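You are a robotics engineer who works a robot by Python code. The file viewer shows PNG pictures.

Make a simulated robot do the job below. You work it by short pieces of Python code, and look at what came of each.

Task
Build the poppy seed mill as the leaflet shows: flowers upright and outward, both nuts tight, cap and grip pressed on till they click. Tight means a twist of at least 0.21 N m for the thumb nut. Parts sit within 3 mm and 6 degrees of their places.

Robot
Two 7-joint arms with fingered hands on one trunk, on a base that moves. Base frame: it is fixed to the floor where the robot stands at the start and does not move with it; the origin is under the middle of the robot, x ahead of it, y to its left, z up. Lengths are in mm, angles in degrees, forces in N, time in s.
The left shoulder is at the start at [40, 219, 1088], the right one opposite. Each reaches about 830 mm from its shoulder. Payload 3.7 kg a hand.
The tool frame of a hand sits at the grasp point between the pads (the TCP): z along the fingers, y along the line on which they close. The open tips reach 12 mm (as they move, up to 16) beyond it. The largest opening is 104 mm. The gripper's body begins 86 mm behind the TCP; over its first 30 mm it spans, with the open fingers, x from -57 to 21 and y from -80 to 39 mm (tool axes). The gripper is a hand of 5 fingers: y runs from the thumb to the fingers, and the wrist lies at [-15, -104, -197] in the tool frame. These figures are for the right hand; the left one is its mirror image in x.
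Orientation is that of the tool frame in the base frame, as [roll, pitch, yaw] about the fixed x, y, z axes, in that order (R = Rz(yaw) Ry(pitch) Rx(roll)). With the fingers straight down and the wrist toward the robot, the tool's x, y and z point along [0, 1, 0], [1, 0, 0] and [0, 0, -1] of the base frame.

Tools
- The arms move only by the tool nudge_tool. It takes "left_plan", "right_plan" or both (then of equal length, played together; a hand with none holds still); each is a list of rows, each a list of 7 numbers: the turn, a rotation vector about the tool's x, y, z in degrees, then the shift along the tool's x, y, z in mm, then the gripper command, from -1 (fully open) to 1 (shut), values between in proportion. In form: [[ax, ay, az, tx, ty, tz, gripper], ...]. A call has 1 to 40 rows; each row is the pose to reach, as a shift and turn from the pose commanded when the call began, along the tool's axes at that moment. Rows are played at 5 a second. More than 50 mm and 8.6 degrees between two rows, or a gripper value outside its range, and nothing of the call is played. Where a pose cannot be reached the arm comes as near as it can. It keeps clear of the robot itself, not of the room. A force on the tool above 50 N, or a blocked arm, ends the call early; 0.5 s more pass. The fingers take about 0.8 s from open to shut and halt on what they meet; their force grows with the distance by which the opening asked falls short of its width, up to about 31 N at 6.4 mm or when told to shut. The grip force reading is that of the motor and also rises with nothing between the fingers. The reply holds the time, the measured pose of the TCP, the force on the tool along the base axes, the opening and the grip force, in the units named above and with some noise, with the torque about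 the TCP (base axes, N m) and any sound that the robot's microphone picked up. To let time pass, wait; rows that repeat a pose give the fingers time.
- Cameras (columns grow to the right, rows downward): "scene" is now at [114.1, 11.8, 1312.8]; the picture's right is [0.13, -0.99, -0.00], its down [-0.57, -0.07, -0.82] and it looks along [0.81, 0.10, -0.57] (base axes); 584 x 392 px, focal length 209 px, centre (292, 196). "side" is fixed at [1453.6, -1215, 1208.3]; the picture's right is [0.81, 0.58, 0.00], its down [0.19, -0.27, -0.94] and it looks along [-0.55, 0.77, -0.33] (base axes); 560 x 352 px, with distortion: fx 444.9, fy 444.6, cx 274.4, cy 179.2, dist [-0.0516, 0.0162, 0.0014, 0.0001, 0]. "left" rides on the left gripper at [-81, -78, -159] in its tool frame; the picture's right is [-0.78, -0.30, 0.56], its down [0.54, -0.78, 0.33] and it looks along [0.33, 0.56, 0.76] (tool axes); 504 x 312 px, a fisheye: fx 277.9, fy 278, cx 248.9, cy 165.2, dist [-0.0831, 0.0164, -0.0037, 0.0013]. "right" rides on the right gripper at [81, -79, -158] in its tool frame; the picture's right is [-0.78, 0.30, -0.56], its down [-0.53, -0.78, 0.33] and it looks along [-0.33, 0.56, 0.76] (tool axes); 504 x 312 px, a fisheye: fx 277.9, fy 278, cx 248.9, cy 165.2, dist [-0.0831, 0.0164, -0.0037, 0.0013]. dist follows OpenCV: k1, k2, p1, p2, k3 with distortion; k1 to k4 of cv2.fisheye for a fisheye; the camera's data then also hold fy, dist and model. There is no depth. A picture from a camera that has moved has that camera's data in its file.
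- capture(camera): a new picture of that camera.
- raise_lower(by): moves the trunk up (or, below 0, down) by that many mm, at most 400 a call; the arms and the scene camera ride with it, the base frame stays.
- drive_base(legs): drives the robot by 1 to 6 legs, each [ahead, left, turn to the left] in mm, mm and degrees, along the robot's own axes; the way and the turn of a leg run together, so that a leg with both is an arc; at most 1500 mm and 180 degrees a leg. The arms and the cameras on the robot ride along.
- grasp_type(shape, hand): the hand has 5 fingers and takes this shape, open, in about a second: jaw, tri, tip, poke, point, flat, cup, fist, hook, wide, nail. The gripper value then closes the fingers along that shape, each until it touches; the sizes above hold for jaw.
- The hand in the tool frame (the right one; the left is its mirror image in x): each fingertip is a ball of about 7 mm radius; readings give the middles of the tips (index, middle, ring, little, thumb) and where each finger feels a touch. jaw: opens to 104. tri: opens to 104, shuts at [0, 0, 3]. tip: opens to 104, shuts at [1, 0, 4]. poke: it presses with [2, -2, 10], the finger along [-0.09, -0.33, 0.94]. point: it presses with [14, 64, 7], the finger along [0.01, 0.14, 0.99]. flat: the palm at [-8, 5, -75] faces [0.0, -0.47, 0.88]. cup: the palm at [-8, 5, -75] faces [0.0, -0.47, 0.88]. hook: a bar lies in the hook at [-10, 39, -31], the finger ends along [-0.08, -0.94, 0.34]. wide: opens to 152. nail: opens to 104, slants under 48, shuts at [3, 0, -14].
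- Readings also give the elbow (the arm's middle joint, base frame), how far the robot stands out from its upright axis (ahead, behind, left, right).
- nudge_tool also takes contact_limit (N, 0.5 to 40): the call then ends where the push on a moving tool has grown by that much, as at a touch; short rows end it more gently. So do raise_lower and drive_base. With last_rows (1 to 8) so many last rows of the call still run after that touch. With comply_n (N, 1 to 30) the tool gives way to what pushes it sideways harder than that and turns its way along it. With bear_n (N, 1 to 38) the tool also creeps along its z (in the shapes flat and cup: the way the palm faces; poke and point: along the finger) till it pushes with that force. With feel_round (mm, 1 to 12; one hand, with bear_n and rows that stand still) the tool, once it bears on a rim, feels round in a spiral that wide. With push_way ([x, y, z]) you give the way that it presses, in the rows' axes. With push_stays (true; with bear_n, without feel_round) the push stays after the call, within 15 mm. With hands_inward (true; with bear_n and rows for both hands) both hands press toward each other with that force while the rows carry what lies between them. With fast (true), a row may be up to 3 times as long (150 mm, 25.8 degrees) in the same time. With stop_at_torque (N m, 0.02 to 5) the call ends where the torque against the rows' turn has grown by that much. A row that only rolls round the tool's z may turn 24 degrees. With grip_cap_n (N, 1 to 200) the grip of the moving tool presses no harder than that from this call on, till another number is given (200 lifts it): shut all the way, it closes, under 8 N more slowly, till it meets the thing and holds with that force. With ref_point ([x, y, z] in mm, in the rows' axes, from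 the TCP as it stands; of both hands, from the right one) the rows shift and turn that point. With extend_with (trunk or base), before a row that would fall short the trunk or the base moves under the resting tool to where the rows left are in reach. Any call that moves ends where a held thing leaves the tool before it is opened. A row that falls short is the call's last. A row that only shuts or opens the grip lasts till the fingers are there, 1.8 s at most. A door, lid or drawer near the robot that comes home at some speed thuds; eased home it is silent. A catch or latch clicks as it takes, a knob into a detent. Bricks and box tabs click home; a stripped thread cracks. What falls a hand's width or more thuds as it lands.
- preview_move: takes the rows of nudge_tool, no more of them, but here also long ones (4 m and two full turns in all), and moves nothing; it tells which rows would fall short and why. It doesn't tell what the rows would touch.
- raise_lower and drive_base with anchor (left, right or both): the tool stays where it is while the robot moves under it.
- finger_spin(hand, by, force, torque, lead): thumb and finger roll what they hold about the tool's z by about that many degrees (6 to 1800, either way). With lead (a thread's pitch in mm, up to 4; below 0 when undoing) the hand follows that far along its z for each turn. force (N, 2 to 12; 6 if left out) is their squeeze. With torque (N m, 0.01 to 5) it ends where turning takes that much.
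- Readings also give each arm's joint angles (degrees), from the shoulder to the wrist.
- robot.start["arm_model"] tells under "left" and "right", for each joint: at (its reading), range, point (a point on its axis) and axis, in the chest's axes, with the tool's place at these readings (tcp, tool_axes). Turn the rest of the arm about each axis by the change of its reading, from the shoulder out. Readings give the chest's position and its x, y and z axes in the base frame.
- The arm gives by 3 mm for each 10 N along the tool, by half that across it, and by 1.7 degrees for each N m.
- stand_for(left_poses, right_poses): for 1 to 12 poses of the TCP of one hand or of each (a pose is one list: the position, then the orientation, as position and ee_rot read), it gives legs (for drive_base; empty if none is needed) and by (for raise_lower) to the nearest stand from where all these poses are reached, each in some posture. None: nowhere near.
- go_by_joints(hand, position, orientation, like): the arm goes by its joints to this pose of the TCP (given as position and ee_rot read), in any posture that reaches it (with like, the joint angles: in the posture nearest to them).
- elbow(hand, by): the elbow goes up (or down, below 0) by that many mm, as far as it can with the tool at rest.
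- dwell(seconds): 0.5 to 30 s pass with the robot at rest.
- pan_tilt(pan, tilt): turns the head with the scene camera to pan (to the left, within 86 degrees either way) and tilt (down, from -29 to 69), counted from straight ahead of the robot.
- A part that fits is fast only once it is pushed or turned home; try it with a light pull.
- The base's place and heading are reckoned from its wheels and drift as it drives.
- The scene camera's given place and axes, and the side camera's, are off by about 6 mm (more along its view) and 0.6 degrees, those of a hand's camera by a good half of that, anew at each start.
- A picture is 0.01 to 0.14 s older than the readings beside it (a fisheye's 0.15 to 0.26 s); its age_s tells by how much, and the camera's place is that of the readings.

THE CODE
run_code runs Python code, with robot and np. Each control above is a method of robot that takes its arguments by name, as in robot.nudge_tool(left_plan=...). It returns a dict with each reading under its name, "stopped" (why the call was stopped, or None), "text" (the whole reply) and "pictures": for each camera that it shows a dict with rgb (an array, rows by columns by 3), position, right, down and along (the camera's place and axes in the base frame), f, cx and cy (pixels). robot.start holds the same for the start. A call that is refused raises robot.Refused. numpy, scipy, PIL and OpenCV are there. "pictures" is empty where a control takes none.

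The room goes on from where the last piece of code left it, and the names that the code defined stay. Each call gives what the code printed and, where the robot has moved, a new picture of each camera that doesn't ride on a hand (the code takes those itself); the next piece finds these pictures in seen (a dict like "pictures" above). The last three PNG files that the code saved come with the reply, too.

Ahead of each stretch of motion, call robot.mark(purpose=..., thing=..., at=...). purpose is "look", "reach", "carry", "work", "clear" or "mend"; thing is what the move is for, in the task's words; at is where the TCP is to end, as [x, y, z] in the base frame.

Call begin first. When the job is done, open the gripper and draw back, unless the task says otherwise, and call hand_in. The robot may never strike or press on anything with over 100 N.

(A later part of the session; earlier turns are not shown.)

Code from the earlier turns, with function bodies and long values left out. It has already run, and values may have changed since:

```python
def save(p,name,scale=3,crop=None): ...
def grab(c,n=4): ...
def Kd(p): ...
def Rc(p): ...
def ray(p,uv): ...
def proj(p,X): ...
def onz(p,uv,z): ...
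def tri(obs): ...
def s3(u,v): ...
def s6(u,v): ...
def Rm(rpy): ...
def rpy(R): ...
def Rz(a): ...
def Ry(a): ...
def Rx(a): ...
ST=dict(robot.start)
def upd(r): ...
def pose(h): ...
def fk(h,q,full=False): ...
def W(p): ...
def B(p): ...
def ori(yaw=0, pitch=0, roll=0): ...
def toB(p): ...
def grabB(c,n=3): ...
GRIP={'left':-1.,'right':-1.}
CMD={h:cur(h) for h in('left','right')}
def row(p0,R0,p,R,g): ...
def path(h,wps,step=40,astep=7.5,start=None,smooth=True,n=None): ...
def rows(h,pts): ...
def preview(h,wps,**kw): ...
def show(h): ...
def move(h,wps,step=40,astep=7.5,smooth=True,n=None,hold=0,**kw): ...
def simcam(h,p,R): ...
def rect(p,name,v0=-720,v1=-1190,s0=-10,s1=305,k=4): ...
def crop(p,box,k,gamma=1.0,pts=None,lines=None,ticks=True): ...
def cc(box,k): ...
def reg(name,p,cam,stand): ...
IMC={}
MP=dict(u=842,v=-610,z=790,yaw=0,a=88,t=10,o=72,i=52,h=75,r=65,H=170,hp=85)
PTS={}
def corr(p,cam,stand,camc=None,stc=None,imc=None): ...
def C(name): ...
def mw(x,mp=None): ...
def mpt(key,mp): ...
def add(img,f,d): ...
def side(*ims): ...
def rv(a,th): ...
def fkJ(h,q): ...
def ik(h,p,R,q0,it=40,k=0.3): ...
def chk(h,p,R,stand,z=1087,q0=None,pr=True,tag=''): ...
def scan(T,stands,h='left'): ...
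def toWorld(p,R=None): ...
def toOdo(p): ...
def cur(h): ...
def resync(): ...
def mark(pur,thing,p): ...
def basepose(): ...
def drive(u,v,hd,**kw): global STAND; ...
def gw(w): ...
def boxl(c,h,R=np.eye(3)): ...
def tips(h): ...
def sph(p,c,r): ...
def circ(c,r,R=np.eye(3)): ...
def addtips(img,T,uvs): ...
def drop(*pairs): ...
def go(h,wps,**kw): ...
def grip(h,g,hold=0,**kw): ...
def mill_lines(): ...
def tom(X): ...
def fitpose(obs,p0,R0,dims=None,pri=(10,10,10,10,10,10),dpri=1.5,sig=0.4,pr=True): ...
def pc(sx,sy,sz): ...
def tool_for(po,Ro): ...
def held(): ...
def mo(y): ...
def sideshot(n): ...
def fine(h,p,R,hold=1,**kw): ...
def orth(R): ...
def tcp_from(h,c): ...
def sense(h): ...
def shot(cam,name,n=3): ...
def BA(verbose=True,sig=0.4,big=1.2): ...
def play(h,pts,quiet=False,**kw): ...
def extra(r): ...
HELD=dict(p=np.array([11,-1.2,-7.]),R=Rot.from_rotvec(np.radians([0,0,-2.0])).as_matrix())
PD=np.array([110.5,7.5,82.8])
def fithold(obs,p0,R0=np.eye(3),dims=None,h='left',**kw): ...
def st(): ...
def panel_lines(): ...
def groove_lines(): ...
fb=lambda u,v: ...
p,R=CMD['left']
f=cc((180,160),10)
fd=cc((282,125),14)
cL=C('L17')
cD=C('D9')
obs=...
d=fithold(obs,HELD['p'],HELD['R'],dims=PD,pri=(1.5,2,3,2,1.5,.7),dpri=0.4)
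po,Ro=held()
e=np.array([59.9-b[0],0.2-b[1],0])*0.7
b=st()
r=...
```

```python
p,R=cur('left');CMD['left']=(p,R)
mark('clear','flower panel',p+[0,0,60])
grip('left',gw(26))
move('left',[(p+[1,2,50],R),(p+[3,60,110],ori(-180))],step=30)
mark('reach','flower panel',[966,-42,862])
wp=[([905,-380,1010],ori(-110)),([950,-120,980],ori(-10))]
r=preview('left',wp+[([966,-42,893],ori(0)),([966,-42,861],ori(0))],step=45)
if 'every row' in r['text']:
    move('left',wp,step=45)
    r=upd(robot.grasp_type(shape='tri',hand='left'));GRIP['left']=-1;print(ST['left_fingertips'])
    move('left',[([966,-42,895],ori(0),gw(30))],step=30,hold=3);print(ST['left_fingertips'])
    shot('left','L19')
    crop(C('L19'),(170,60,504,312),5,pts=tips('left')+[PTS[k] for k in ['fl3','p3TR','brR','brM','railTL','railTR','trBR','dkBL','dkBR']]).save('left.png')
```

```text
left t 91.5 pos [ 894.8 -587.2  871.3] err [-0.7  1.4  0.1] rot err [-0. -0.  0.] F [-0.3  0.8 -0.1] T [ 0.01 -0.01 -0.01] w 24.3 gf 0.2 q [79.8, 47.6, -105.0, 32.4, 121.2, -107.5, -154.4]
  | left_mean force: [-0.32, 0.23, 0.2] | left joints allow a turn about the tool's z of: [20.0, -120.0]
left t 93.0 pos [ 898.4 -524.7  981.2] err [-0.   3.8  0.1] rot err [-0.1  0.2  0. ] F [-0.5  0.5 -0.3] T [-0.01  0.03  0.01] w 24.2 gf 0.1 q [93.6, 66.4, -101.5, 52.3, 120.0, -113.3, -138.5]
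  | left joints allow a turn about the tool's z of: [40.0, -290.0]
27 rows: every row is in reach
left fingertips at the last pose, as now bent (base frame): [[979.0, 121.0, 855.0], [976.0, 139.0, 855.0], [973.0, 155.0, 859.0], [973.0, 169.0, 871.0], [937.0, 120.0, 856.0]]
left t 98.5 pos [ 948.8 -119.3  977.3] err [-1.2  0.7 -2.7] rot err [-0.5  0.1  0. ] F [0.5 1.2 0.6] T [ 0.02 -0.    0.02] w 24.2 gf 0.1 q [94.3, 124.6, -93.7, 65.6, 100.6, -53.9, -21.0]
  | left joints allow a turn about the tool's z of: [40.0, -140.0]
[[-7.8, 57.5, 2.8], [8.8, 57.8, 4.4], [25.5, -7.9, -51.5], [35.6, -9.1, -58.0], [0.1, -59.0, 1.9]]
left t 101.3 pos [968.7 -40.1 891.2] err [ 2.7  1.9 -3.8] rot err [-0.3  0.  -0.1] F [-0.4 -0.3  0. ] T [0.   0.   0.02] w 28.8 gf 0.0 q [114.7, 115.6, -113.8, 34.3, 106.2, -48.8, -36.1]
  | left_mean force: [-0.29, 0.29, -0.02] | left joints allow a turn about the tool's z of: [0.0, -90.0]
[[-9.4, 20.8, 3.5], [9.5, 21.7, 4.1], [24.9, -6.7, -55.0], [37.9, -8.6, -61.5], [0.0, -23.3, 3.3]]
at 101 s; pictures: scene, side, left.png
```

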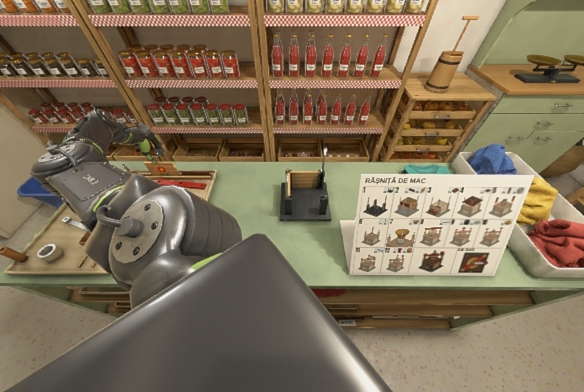

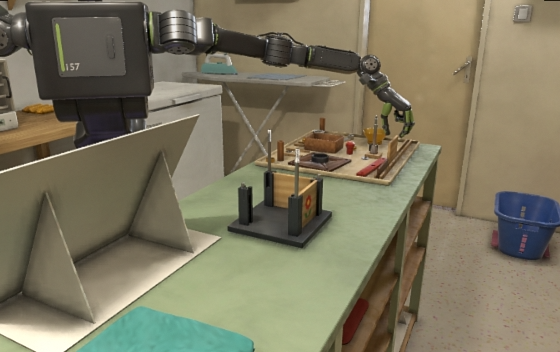

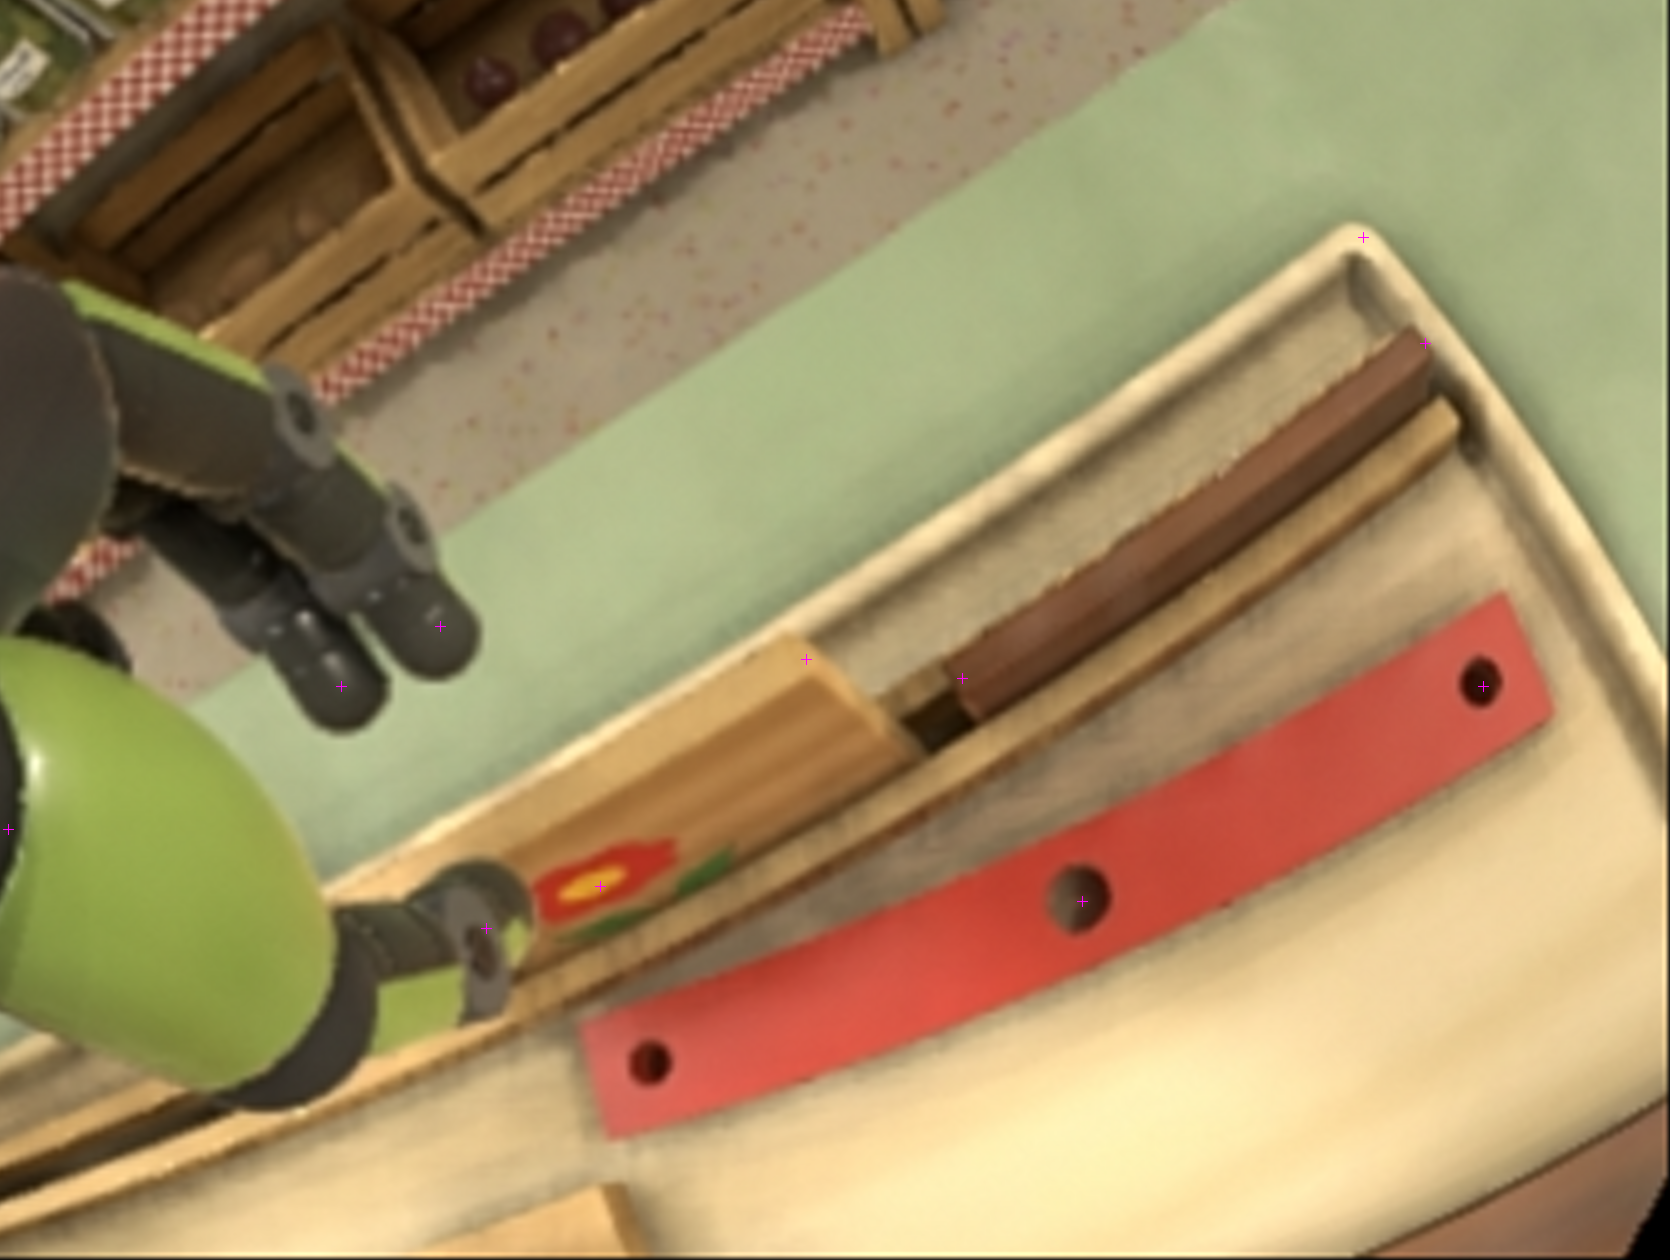

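```python
f=cc((170,60),5)
drop(('L0','p3TR'),('D','p3TR'),('L0','railTL'),('S1','railTL'),('R0','railTL'),('R1','railTL'),('D','railTR'),('L1','railTR'),('R1','railTR'),('S1','railTR'),('R0','railTR'))
add('L19',f,dict(fl3=(592,884),p3TR=(803,653),brL=(650,1063),brM=(1078,899),brR=(1481,682),railTL=(953,672),railTR=(1422,337),blkBR=(614,1184)))
addtips('L19',[[-9.2,21.2,3.7],[9.3,21.5,4.0],[0,-22.8,3.2]],[f(436,636),f(343,689),f(486,910)])
BA()
for k in 'fl3 p3TL p3TR railTL brL brM brR'.split(): print(k,PTS[k].round(1))
print('rail',onz(C('L19'),[f(944,660),f(962,684),f(1413,324),f(1432,349)],PTS['railTL'][2]).round(1))
pc3=(PTS['p3TL']+PTS['p3TR'])/2;pc3[0]=(pc3[0]+PTS['fl3'][0]+3.5)/2;print(pc3)
pt=pc3+[0.7,0,-7.5];Rt=ori(0)
CMD['left']=cur('left')
move('left',[(pt+[0,0,14],Rt),(pt,Rt,gw(24))],step=10,contact_limit=6)
e=cur('left')[0]-pt
if abs(e[0])<2:
    grip('left',1,grip_cap_n=12)
    mark('carry','flower panel',mw([0,-60,77]))
    move('left',[(pt+[0,0,22],Rt)],step=12);print(ST['left_fingertips'])
wp=[([955,-70,1000],ori(5)),([900,-380,1085],ori(45)),([845,-620,1085],ori(85)),([838,-690,1040],ori(90)),([837,-685,985],ori(90)),([837,-660,965],ori(90)),([837,-660,870],ori(90))]
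r=preview('left',wp,step=45)
```

```text
tips L19 [0.  0.2] tips L3 [0.2 0. ] tips L4 [0.4 0.2] tips L9b [-0.5 -0.1] 
rms {'D': 0.27, 'L0': 0.28, 'L1': 0.37, 'L10': 0.45, 'L12': 0.54, 'L15': 0.4, 'L17': 0.5, 'L19': 0.2, 'L2': 0.38, 'L3': 0.35, 'L4': 0.17, 'L6': 0.5, 'L8': 0.38, 'L9b': 0.17, 'R0': 0.2, 'R1': 0.36, 'R4': 0.42, 'S0': 0.28, 'S1': 0.33}
MP {'u': 836.4, 'v': -599.9, 'z': 795.6, 'yaw': -0.2, 'a': 88.9, 't': 12.3, 'o': 70.5, 'i': 48.8, 'h': 84.7, 'r': 62.9, 'H': 186.1, 'hp': 95.3}
cam {'left': [-0.15, -0.29, 0.1, -0.08, -0.24, 1.22]} st [-5.5   1.64 -0.62]
fl3 [958.9 -37.7 837.2]
p3TL [963.5  16.4 870. ]
p3TR [962.3 -92.8 870.4]
railTL [ 963.7 -107.3  820.4]
brL [932.2 -19.1 796.6]
brM [ 920.9 -107.6  796.6]
brR [ 909.5 -195.9  796.4]
rail [[ 967.  -106.9  820.4]
 [ 961.4 -107.7  820.4]
 [ 966.4 -217.3  820.4]
 [ 960.4 -217.3  820.4]]
[962.64939892 -38.2015563  870.18179778]
left t 103.0 pos [962.2 -39.3 863.7] err [-1.1 -1.1  1. ] rot err [-0.3  0.1 -0.1] F [-0.2 -0.2 -0.4] T [-0.   -0.01  0.02] w 24.4 gf 0.0 q [121.4, 116.4, -119.2, 32.0, 106.1, -47.2, -39.1]
  | left joints allow a turn about the tool's z of: [0.0, -20.0]
left t 105.1 pos [961.9 -39.4 864.1] err [-1.4 -1.2  1.5] rot err [-0.2 -0.1 -0.1] F [-0.8 -0.3 -0.4] T [0.   0.03 0.01] w 4.2 gf 11.9 q [121.4, 116.4, -119.0, 32.0, 106.1, -47.2, -39.2]
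  | left_mean force: [-0.12, 0.17, 0.0] | left_touch: [[-7.5, 3.4, 4.0], [9.1, 3.2, 4.4], -, -, [0.6, -4.9, 2.4]] | left joints allow a turn about the tool's z of: [0.0, -20.0]
left t 106.0 pos [961.5 -39.2 885.7] err [-1.9 -1.   1. ] rot err [-0.2  0.1 -0. ] F [-1.2  0.5 -0.4] T [-0.01  0.01  0.02] w 4.2 gf 12.0 q [115.2, 117.0, -113.8, 35.8, 105.4, -48.4, -35.9]
  | left_touch: [[-8.5, 1.9, 3.7], [8.4, 3.1, 2.8], -, -, [-0.5, -5.3, 2.8]] | left joints allow a turn about the tool's z of: [10.0, -90.0]
[[-8.4, 7.5, 4.3], [9.1, 7.7, 2.9], [25.0, -4.1, -65.4], [37.3, -6.4, -69.9], [0.1, -9.3, 2.9]]
24 rows: left hand would fall short: row 23, 24 (row 23: joint 1, 2 at its end (1 is at the shoulder); short by 10.0 mm and 0.0 degrees; another posture of the arm reaches the last pose; with extend_with the robot looks for a place from which the rows are in reach)
left fingertips at the last pose, as now bent (base frame): [[945.0, -499.0, 867.0], [928.0, -502.0, 868.0], [915.0, -518.0, 936.0], [903.0, -521.0, 941.0], [940.0, -518.0, 868.0]]
at 106 s; pictures: scene, side
```

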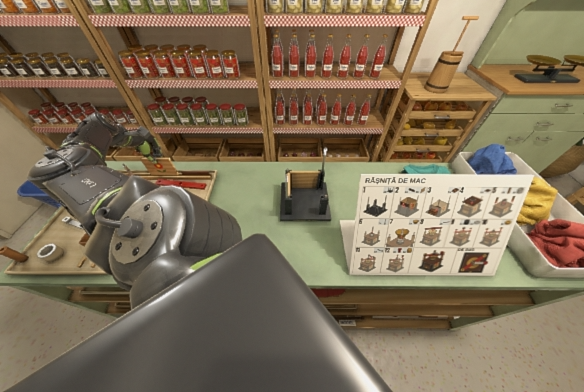

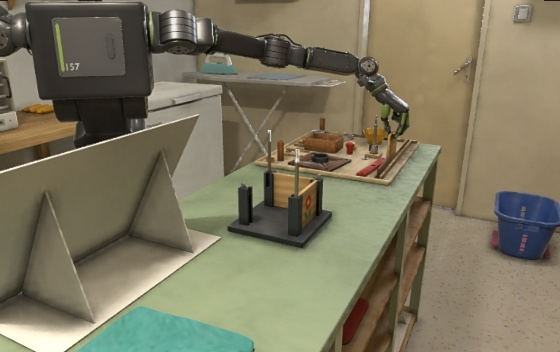

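```python
for wp in [[([955,-70,1000],ori(5)),([900,-380,1085],ori(20)),([845,-620,1085],ori(50)),([838,-690,1040],ori(90)),([837,-685,985],ori(90)),([837,-660,965],ori(90)),([837,-660,870],ori(90))],
           [([955,-70,1000],ori(5)),([900,-380,1085],ori(45)),([845,-620,1085],ori(80)),([838,-690,1040],ori(85)),([837,-685,985],ori(85)),([837,-660,965],ori(85)),([837,-660,870],ori(85))]]:
    r=robot.preview_move(left_plan=rows('left',path('left',wp,step=45)));print(r['text'].split('\n')[0])
for s in [(247,-546,-52),(247,-480,-52),(247,-450,-48),(247,-480,-42)]:
    for z in(965,870): chk('left',np.array([837,-660,z]),ori(90),s,1193,q0=[100,40,-120,70,100,-100,160],tag=str(s))
print(ST['chest position'],B(ST['left_elbow']))
```

```text
every row is in reach
left hand would fall short: row 24 (row 24: joint 1, 2 at its end (1 is at the shoulder); short by 47.0 mm and 0.0 degrees; another posture of the arm reaches the last pose; with extend_with the robot looks for a place from which the rows are in reach)
(247, -546, -52) left err 0 margin 4 [ 111   42 -133   78  106 -103  168] elbow [ 745. -503. 1271.]
(247, -546, -52) left err 0 margin 2 [  97   41 -128   73   99  -96  170] elbow [ 751. -518. 1210.]
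(247, -480, -52) left err 0 margin 8 [ 106   29 -132   62  110 -104  164] elbow [ 726. -505. 1260.]
(247, -480, -52) left err 0 margin 7 [  93   28 -127   56  104  -98  165] elbow [ 727. -518. 1195.]
(247, -450, -48) left err 0 margin 8 [ 100   16 -131   44  111 -107  157] elbow [ 695. -511. 1237.]
(247, -450, -48) left err 0 margin 13 [  87   14 -124   35  102 -102  156] elbow [ 688. -523. 1166.]
(247, -480, -42) left err 0 margin 8 [ 100   12 -130   43  110 -107  155] elbow [ 686. -515. 1236.]
(247, -480, -42) left err 0 margin 13 [  87    9 -123   34  101 -102  154] elbow [ 680. -527. 1164.]
[338.9, -490.3, 1197.1] [ 606.52044457 -170.23947933 1134.1       ]
at 106 s; pictures: scene, side
```

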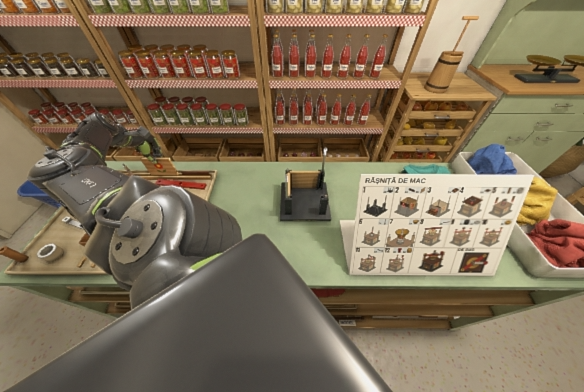

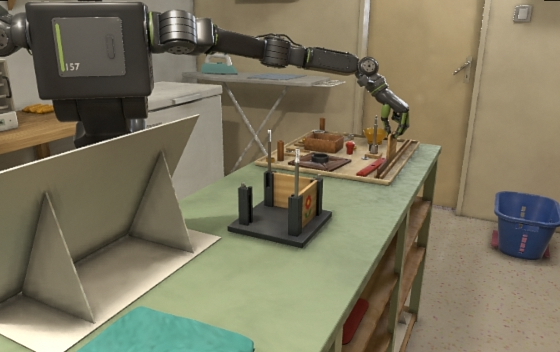

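```python
move('left',[([955,-70,1000],ori(5)),([905,-380,1085],ori(20))],step=45)
drive(244,-483,-42);sense('left');resync();show('left')
for y in (50,60):
    wp=[([850,-620,1085],ori(y)),([838,-690,1050],ori(88)),([837,-688,985],ori(90)),([837,-660,965],ori(90)),([837,-660,868],ori(90))]
    r=robot.preview_move(left_plan=rows('left',path('left',wp,step=45)));print(r['text'].split('\n')[0])
```

```text
left t 109.2 pos [ 900.6 -381.5 1086.4] err [-4.4 -1.5  1.4] rot err [ 0.1 -0.  -0.1] F [-0.9  0.2  0.1] T [-0.05  0.01 -0.01] w 4.2 gf 11.9 q [59.1, 116.6, -54.3, 114.6, 69.2, -81.7, 76.7]
  | left_touch: [[-9.1, 2.8, 3.9], [9.4, 3.4, 3.3], -, -, [0.5, -5.2, 2.8]] | left joints allow a turn about the tool's z of: [140.0, -40.0]
  | left_touch: [[-8.8, 2.9, 4.0], [10.1, 3.9, 3.3], -, -, [0.0, -5.3, 1.9]]
stand 5 [ 245.5 -477.6  -42. ] None
left t 111.0 pos [ 860.8 -204.8 1085.4] err [0. 0. 0.] rot err [0. 0. 0.] F [-0.7  0.8 -1.3] T [0.02 0.01 0.03] w 4.1 gf 11.7 q [59.2, 116.7, -54.4, 114.7, 69.3, -81.7, 76.6]
every row is in reach
every row is in reach
at 111 s; pictures: scene, side
```

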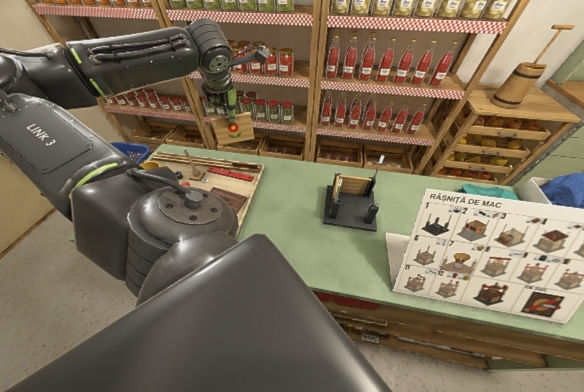

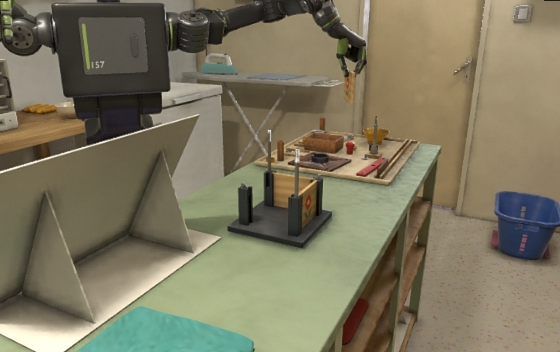

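```python
move('left',[([845,-600,1088],ori(55)),([836,-690,1060],ori(88)),([835,-690,985],ori(90))],step=45,hold=3);print(ST['left_fingertips'])
cL=shot('left','L20');cD=sideshot('D10')
crop(cL,(170,50,440,300),6,0.7).save('a.png');crop(cD,(235,120,315,200),14,.7).save('b.png')
```

```text
left t 117.7 pos [ 836.3 -691.2  983.8] err [ 1.3 -1.2 -1.2] rot err [ 0.3 -0.1  0.1] F [ 0.6 -0.4  0.1] T [ 0.04 -0.01  0.02] w 2.2 gf 11.9 q [97.6, 4.0, -129.4, 28.8, 109.4, -111.6, 148.5]
  | left_mean force: [0.09, -0.11, -0.74] | left_touch: [[-8.1, 2.7, 4.1], [9.0, 3.2, 3.9], -, -, [0.6, -4.4, 3.0]] | left joints allow a turn about the tool's z of: [250.0, 0.0]
[[-8.5, 8.6, 3.3], [8.5, 8.7, 4.1], [25.0, -3.9, -64.9], [37.3, -6.4, -69.9], [0.4, -10.1, 3.6]]
at 118 s; pictures: scene, side, a.png, b.png
```

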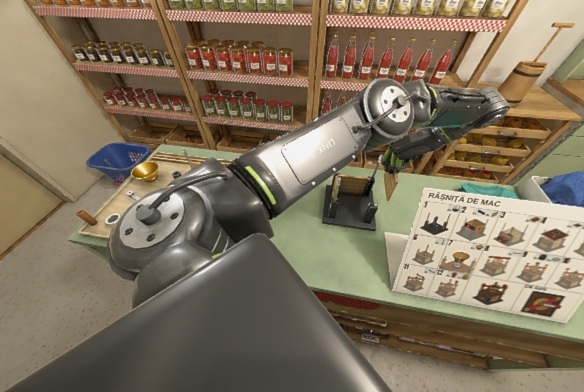

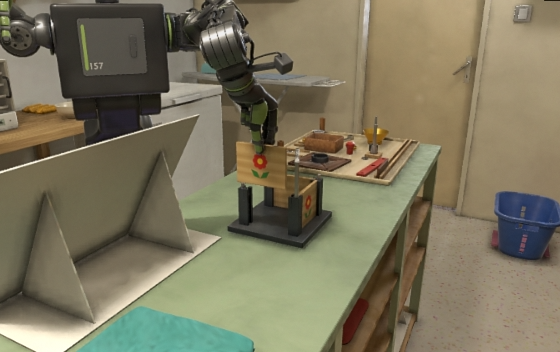

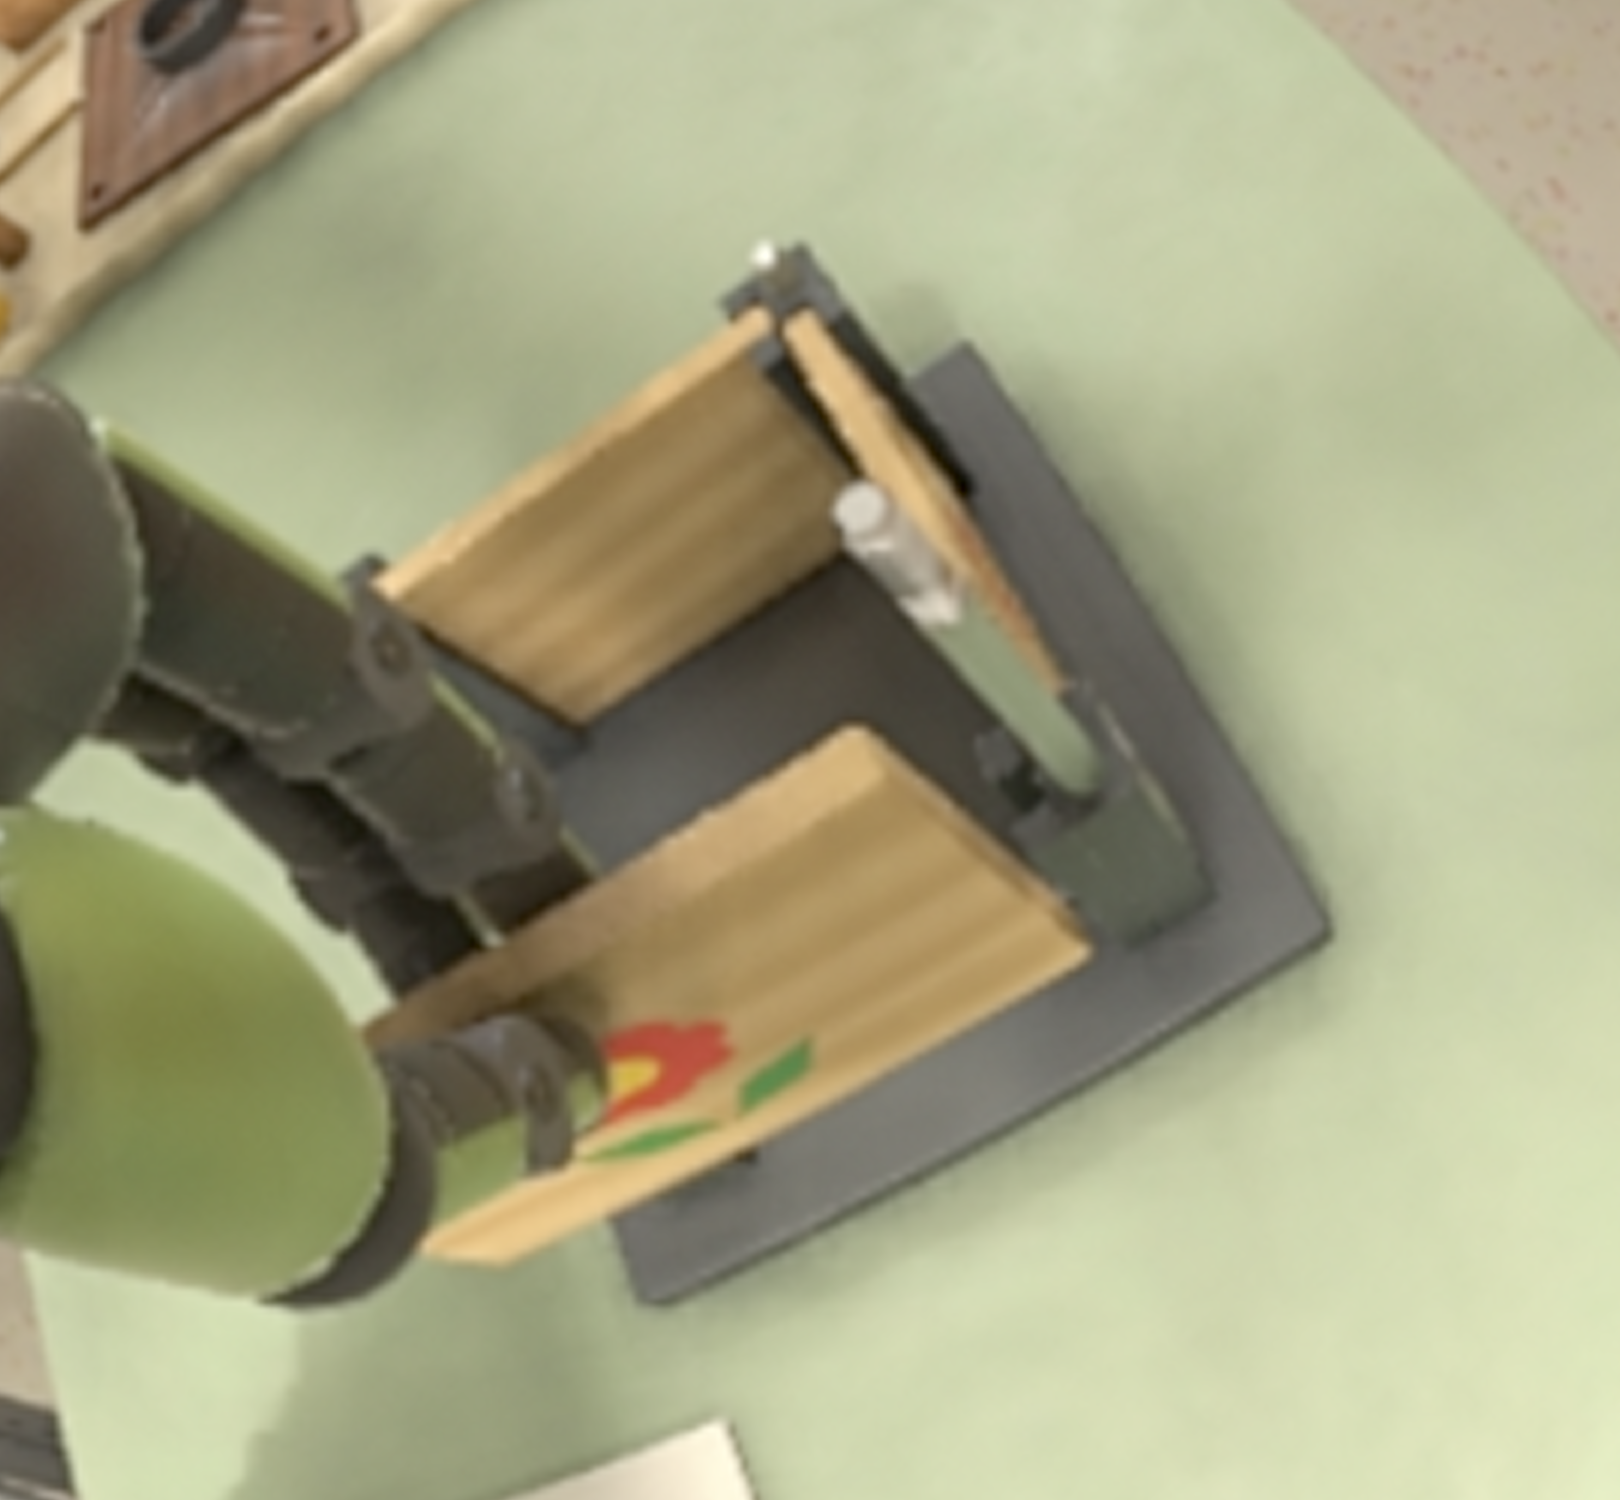

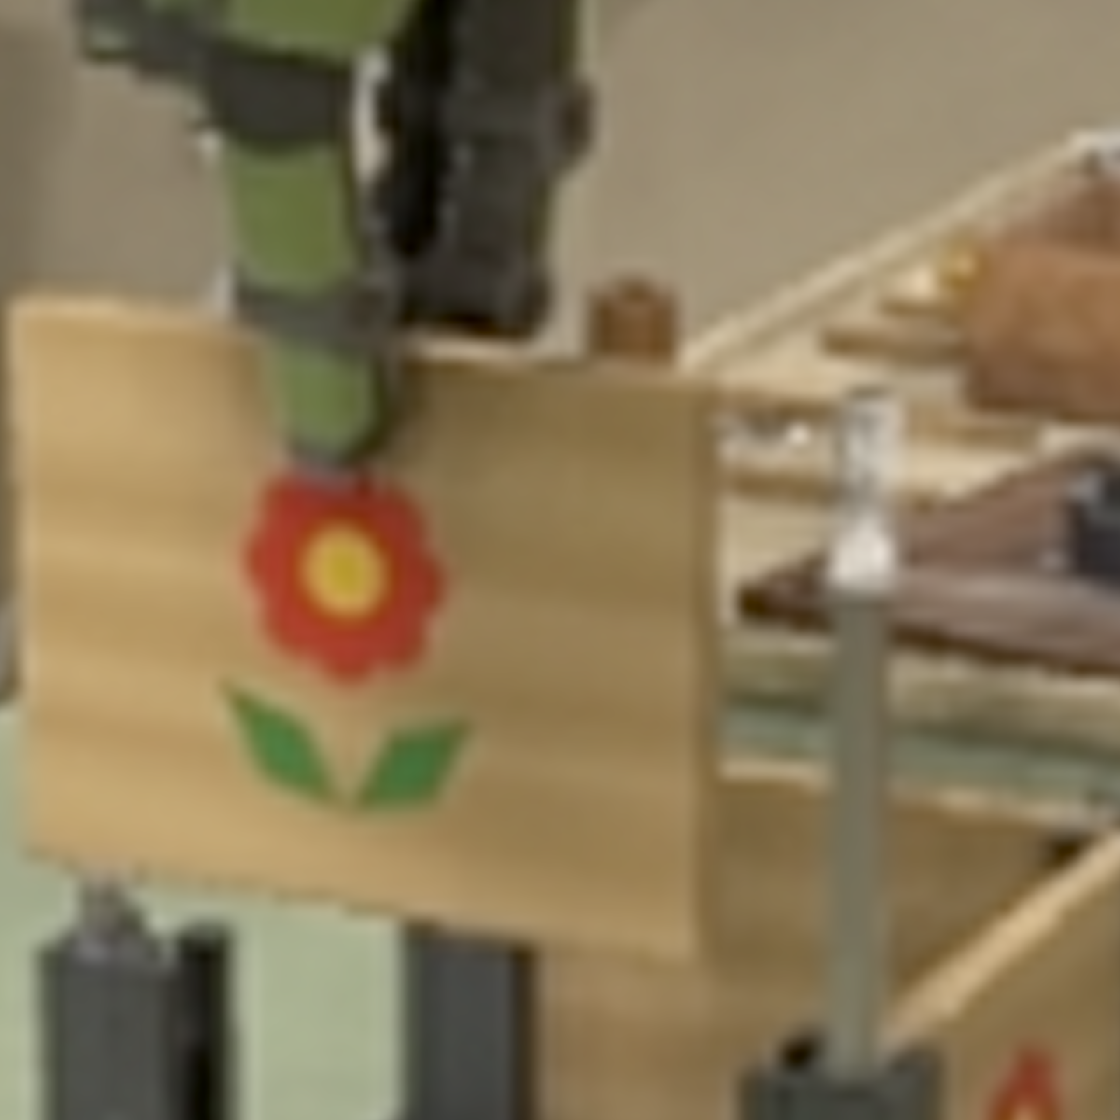

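```python
f=cc((170,50),6);fd=cc((235,120),14)
add('L20',f,{'o,o,h':(803,241),'i,o,h':(718,297),'r,r,hp':(763,252),'a,a,0':(965,340),'a,-a,0':(1330,925),'-a,-a,0':(640,1298),'r,-r,H':(860,507),'o,-o,0':(1215,892),'i,-o,0':(1125,945),'i,-o,h':(1022,850),'-i,o,h':(376,553),'dkBR':(321,34),'dkFR':(99,192)})
BA();cL=C('L20');IMC['D10']=IMC['D'];cD=C('D10')
PD=np.array([110.5,7.1,82.9])
obs=[(cL,pc(-1,1,0),f(853,722)),(cL,pc(-1,-1,0),f(886,778)),(cL,pc(-1,-1,1),f(1095,952)),(cL,pc(1,-1,1),f(500,1267)),
(cD,pc(1,-1,0),fd(10,322)),(cD,pc(1,-1,1),fd(24,853)),(cD,pc(-1,-1,0),fd(695,400)),(cD,pc(-1,-1,1),fd(692,960)),(cD,[0,-3.55,32],fd(345,570))]
d=fithold(obs,[0,-1,-7],dims=PD,pri=(5,5,5,3,1,3),dpri=0.3);st()
zb=MP['h']+3+PD[2]
CMD['left']=cur('left')
move('left',[tool_for(mw([-0.5,-70,zb+14]),mo(90)),tool_for(mw([-0.3,-60,zb+13]),mo(90))],step=12,astep=3,hold=1);st()
fine('left',*tool_for(mw([0,-60,zb+1]),mo(90)),hold=3);st()
cL=shot('left','L21');cD=sideshot('D11')
crop(cL,(200,120,380,290),8,0.7,lines=panel_lines()+groove_lines()).save('a.png');crop(cD,(235,130,315,210),12,.7,lines=panel_lines()).save('b.png')
```

```text
tips L19 [0.1 0.2] tips L3 [0.2 0. ] tips L4 [0.4 0.2] tips L9b [-0.5 -0.1] 
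rms {'D': 0.27, 'L0': 0.28, 'L1': 0.38, 'L10': 0.45, 'L12': 0.53, 'L15': 0.4, 'L17': 0.49, 'L19': 0.2, 'L2': 0.37, 'L20': 0.51, 'L3': 0.35, 'L4': 0.17, 'L6': 0.49, 'L8': 0.39, 'L9b': 0.17, 'R0': 0.19, 'R1': 0.36, 'R4': 0.43, 'S0': 0.28, 'S1': 0.33}
MP {'u': 836.4, 'v': -600.0, 'z': 795.6, 'yaw': -0.2, 'a': 88.9, 't': 12.3, 'o': 70.5, 'i': 48.8, 'h': 84.7, 'r': 62.9, 'H': 186.1, 'hp': 95.4}
cam {'left': [-0.13, -0.29, 0.1, -0.09, -0.13, 1.14]} st [-4.71 -0.04 -0.63]
fit [ 2.2 -0.9  1.1  3.   0.4  1.3] dims [110.5   7.3  82.6] sd [0.3 0.2 0.3 0.2 0.4 0.4 0.3 0.2 0.3] res [ 0.7 -0.1 -0.4 -0.  -0.3 -0.   0.4 -0.4 -0.5 -0.9 -0.6  0.4  0.  -0.7
 -0.1  0.6 -0.3  0. ]
held [ 3.  -0.6 -5.7] [ 2.2 -0.9  1.1]
top [ -2.7 -93.7 193.8] bottom [ -1.3 -96.4 111. ] yaw 89.0
left t 119.2 pos [ 837.3 -658.7  972.2] err [-1.5  0.4 -1.3] rot err [-0.3  0.2  0.1] F [ 0.1 -0.3  0.1] T [-0.01 -0.02 -0.01] w 2.2 gf 11.6 q [99.6, 11.1, -128.9, 41.2, 109.3, -110.0, 153.7]
  | left_touch: [[-8.0, 3.4, 5.3], [9.1, 2.9, 3.4], -, -, [0.0, -5.2, 2.8]] | left joints allow a turn about the tool's z of: [260.0, -10.0]
top [ -1.8 -59.5 182.3] bottom [ -2.1 -59.9  99.4] yaw 89.8
left t 120.1 pos [ 839.4 -659.6  961.5] err [ 0.3 -0.4  0.1] rot err [ 0.3 -0.3 -0. ] F [ 0.4 -0.7 -1. ] T [-0.01  0.02  0.  ] w 2.2 gf 12.4 q [97.9, 10.2, -129.1, 39.4, 108.5, -109.6, 153.3]
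  | left_mean force: [0.12, -0.1, -0.8] | left_touch: [[-8.9, 3.4, 4.3], [8.4, 2.7, 3.9], -, -, [-0.5, -4.8, 3.0]] | left joints allow a turn about the tool's z of: [250.0, -10.0]
top [  0.3 -60.4 171.6] bottom [  0.7 -59.9  88.7] yaw 89.7
at 120 s; pictures: scene, side, a.png, b.png
```

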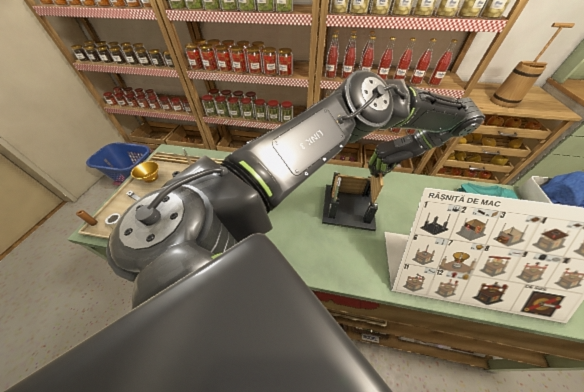

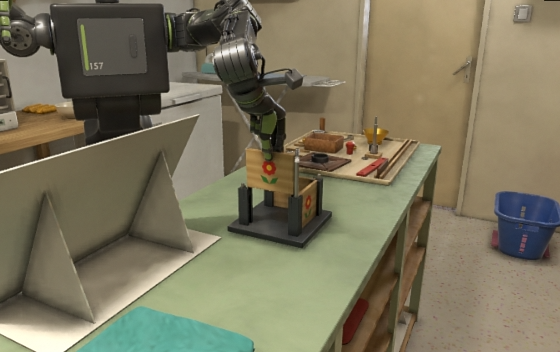

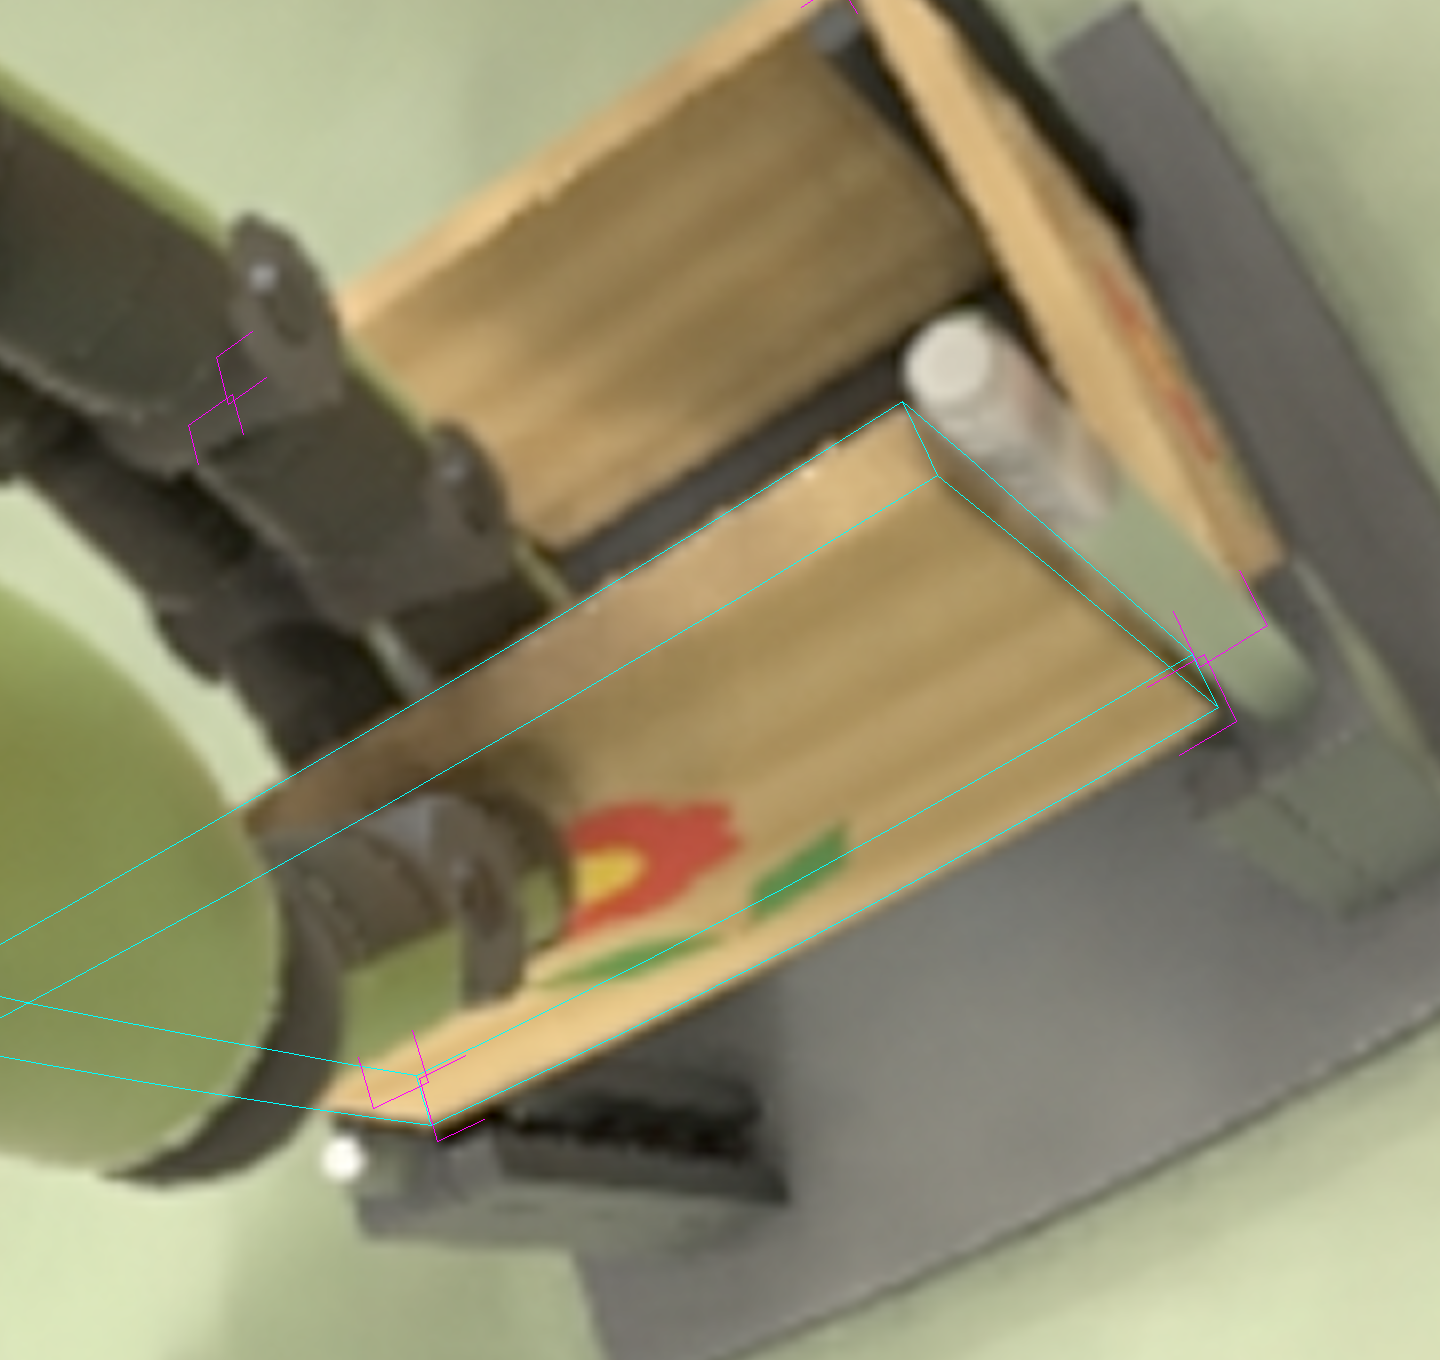

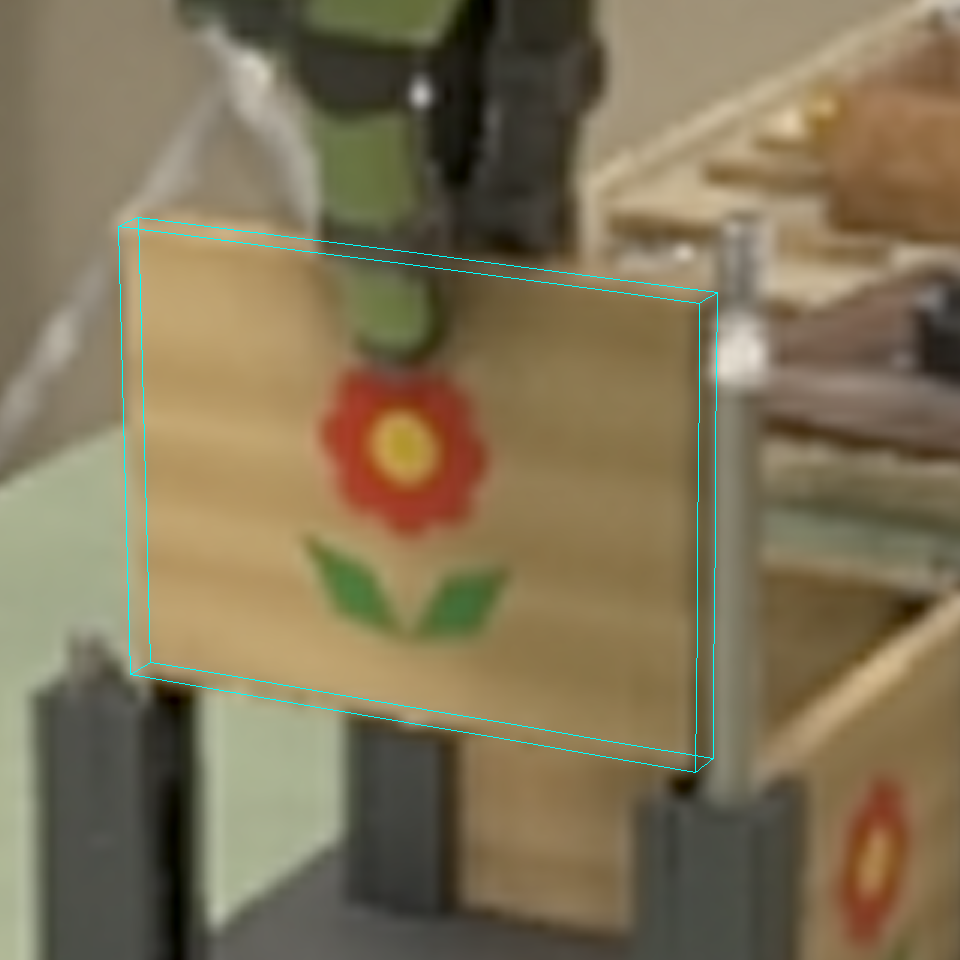

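```python
CMD['left']=cur('left')
r=move('left',[tool_for(mw([-0.2,-59.7,zb-1]),mo(90)),tool_for(mw([-0.2,-59.7,150]),mo(90))],step=2.5,contact_limit=3,smooth=False);b=st()
if not r['stopped']:
    CMD['left']=cur('left')
    r=move('left',[tool_for(mw([0,-60,PD[2]-5]),mo(90))],step=5,contact_limit=5);st()
cL=shot('left','L22')
crop(cL,(175,60,420,312),4,0.7,lines=panel_lines()+groove_lines()).save('a.png')
```

```text
left t 121.3 pos [ 838.6 -659.8  958.3] err [0. 0. 0.] rot err [0. 0. 0.] F [0.2 0.1 1. ] T [-0.02 -0.05  0.03] w 2.9 gf 11.7 q [97.7, 10.6, -128.6, 39.7, 108.4, -109.2, 153.2]
  | left_touch: [[-8.7, 2.5, 4.3], [8.1, 2.3, 3.8], -, -, [-0.1, -4.9, 3.1]] | left joints allow a turn about the tool's z of: [150.0, -10.0] | stopped in row 4 (left hand): the force on the tool changed by as much as was asked; the commanded pose now lies on the row's line, as far along as the tool got
top [ -0.5 -60.6 168.4] bottom [ -0.7 -60.8  85.5] yaw 89.8
at 121 s; pictures: scene, side, a.png
```

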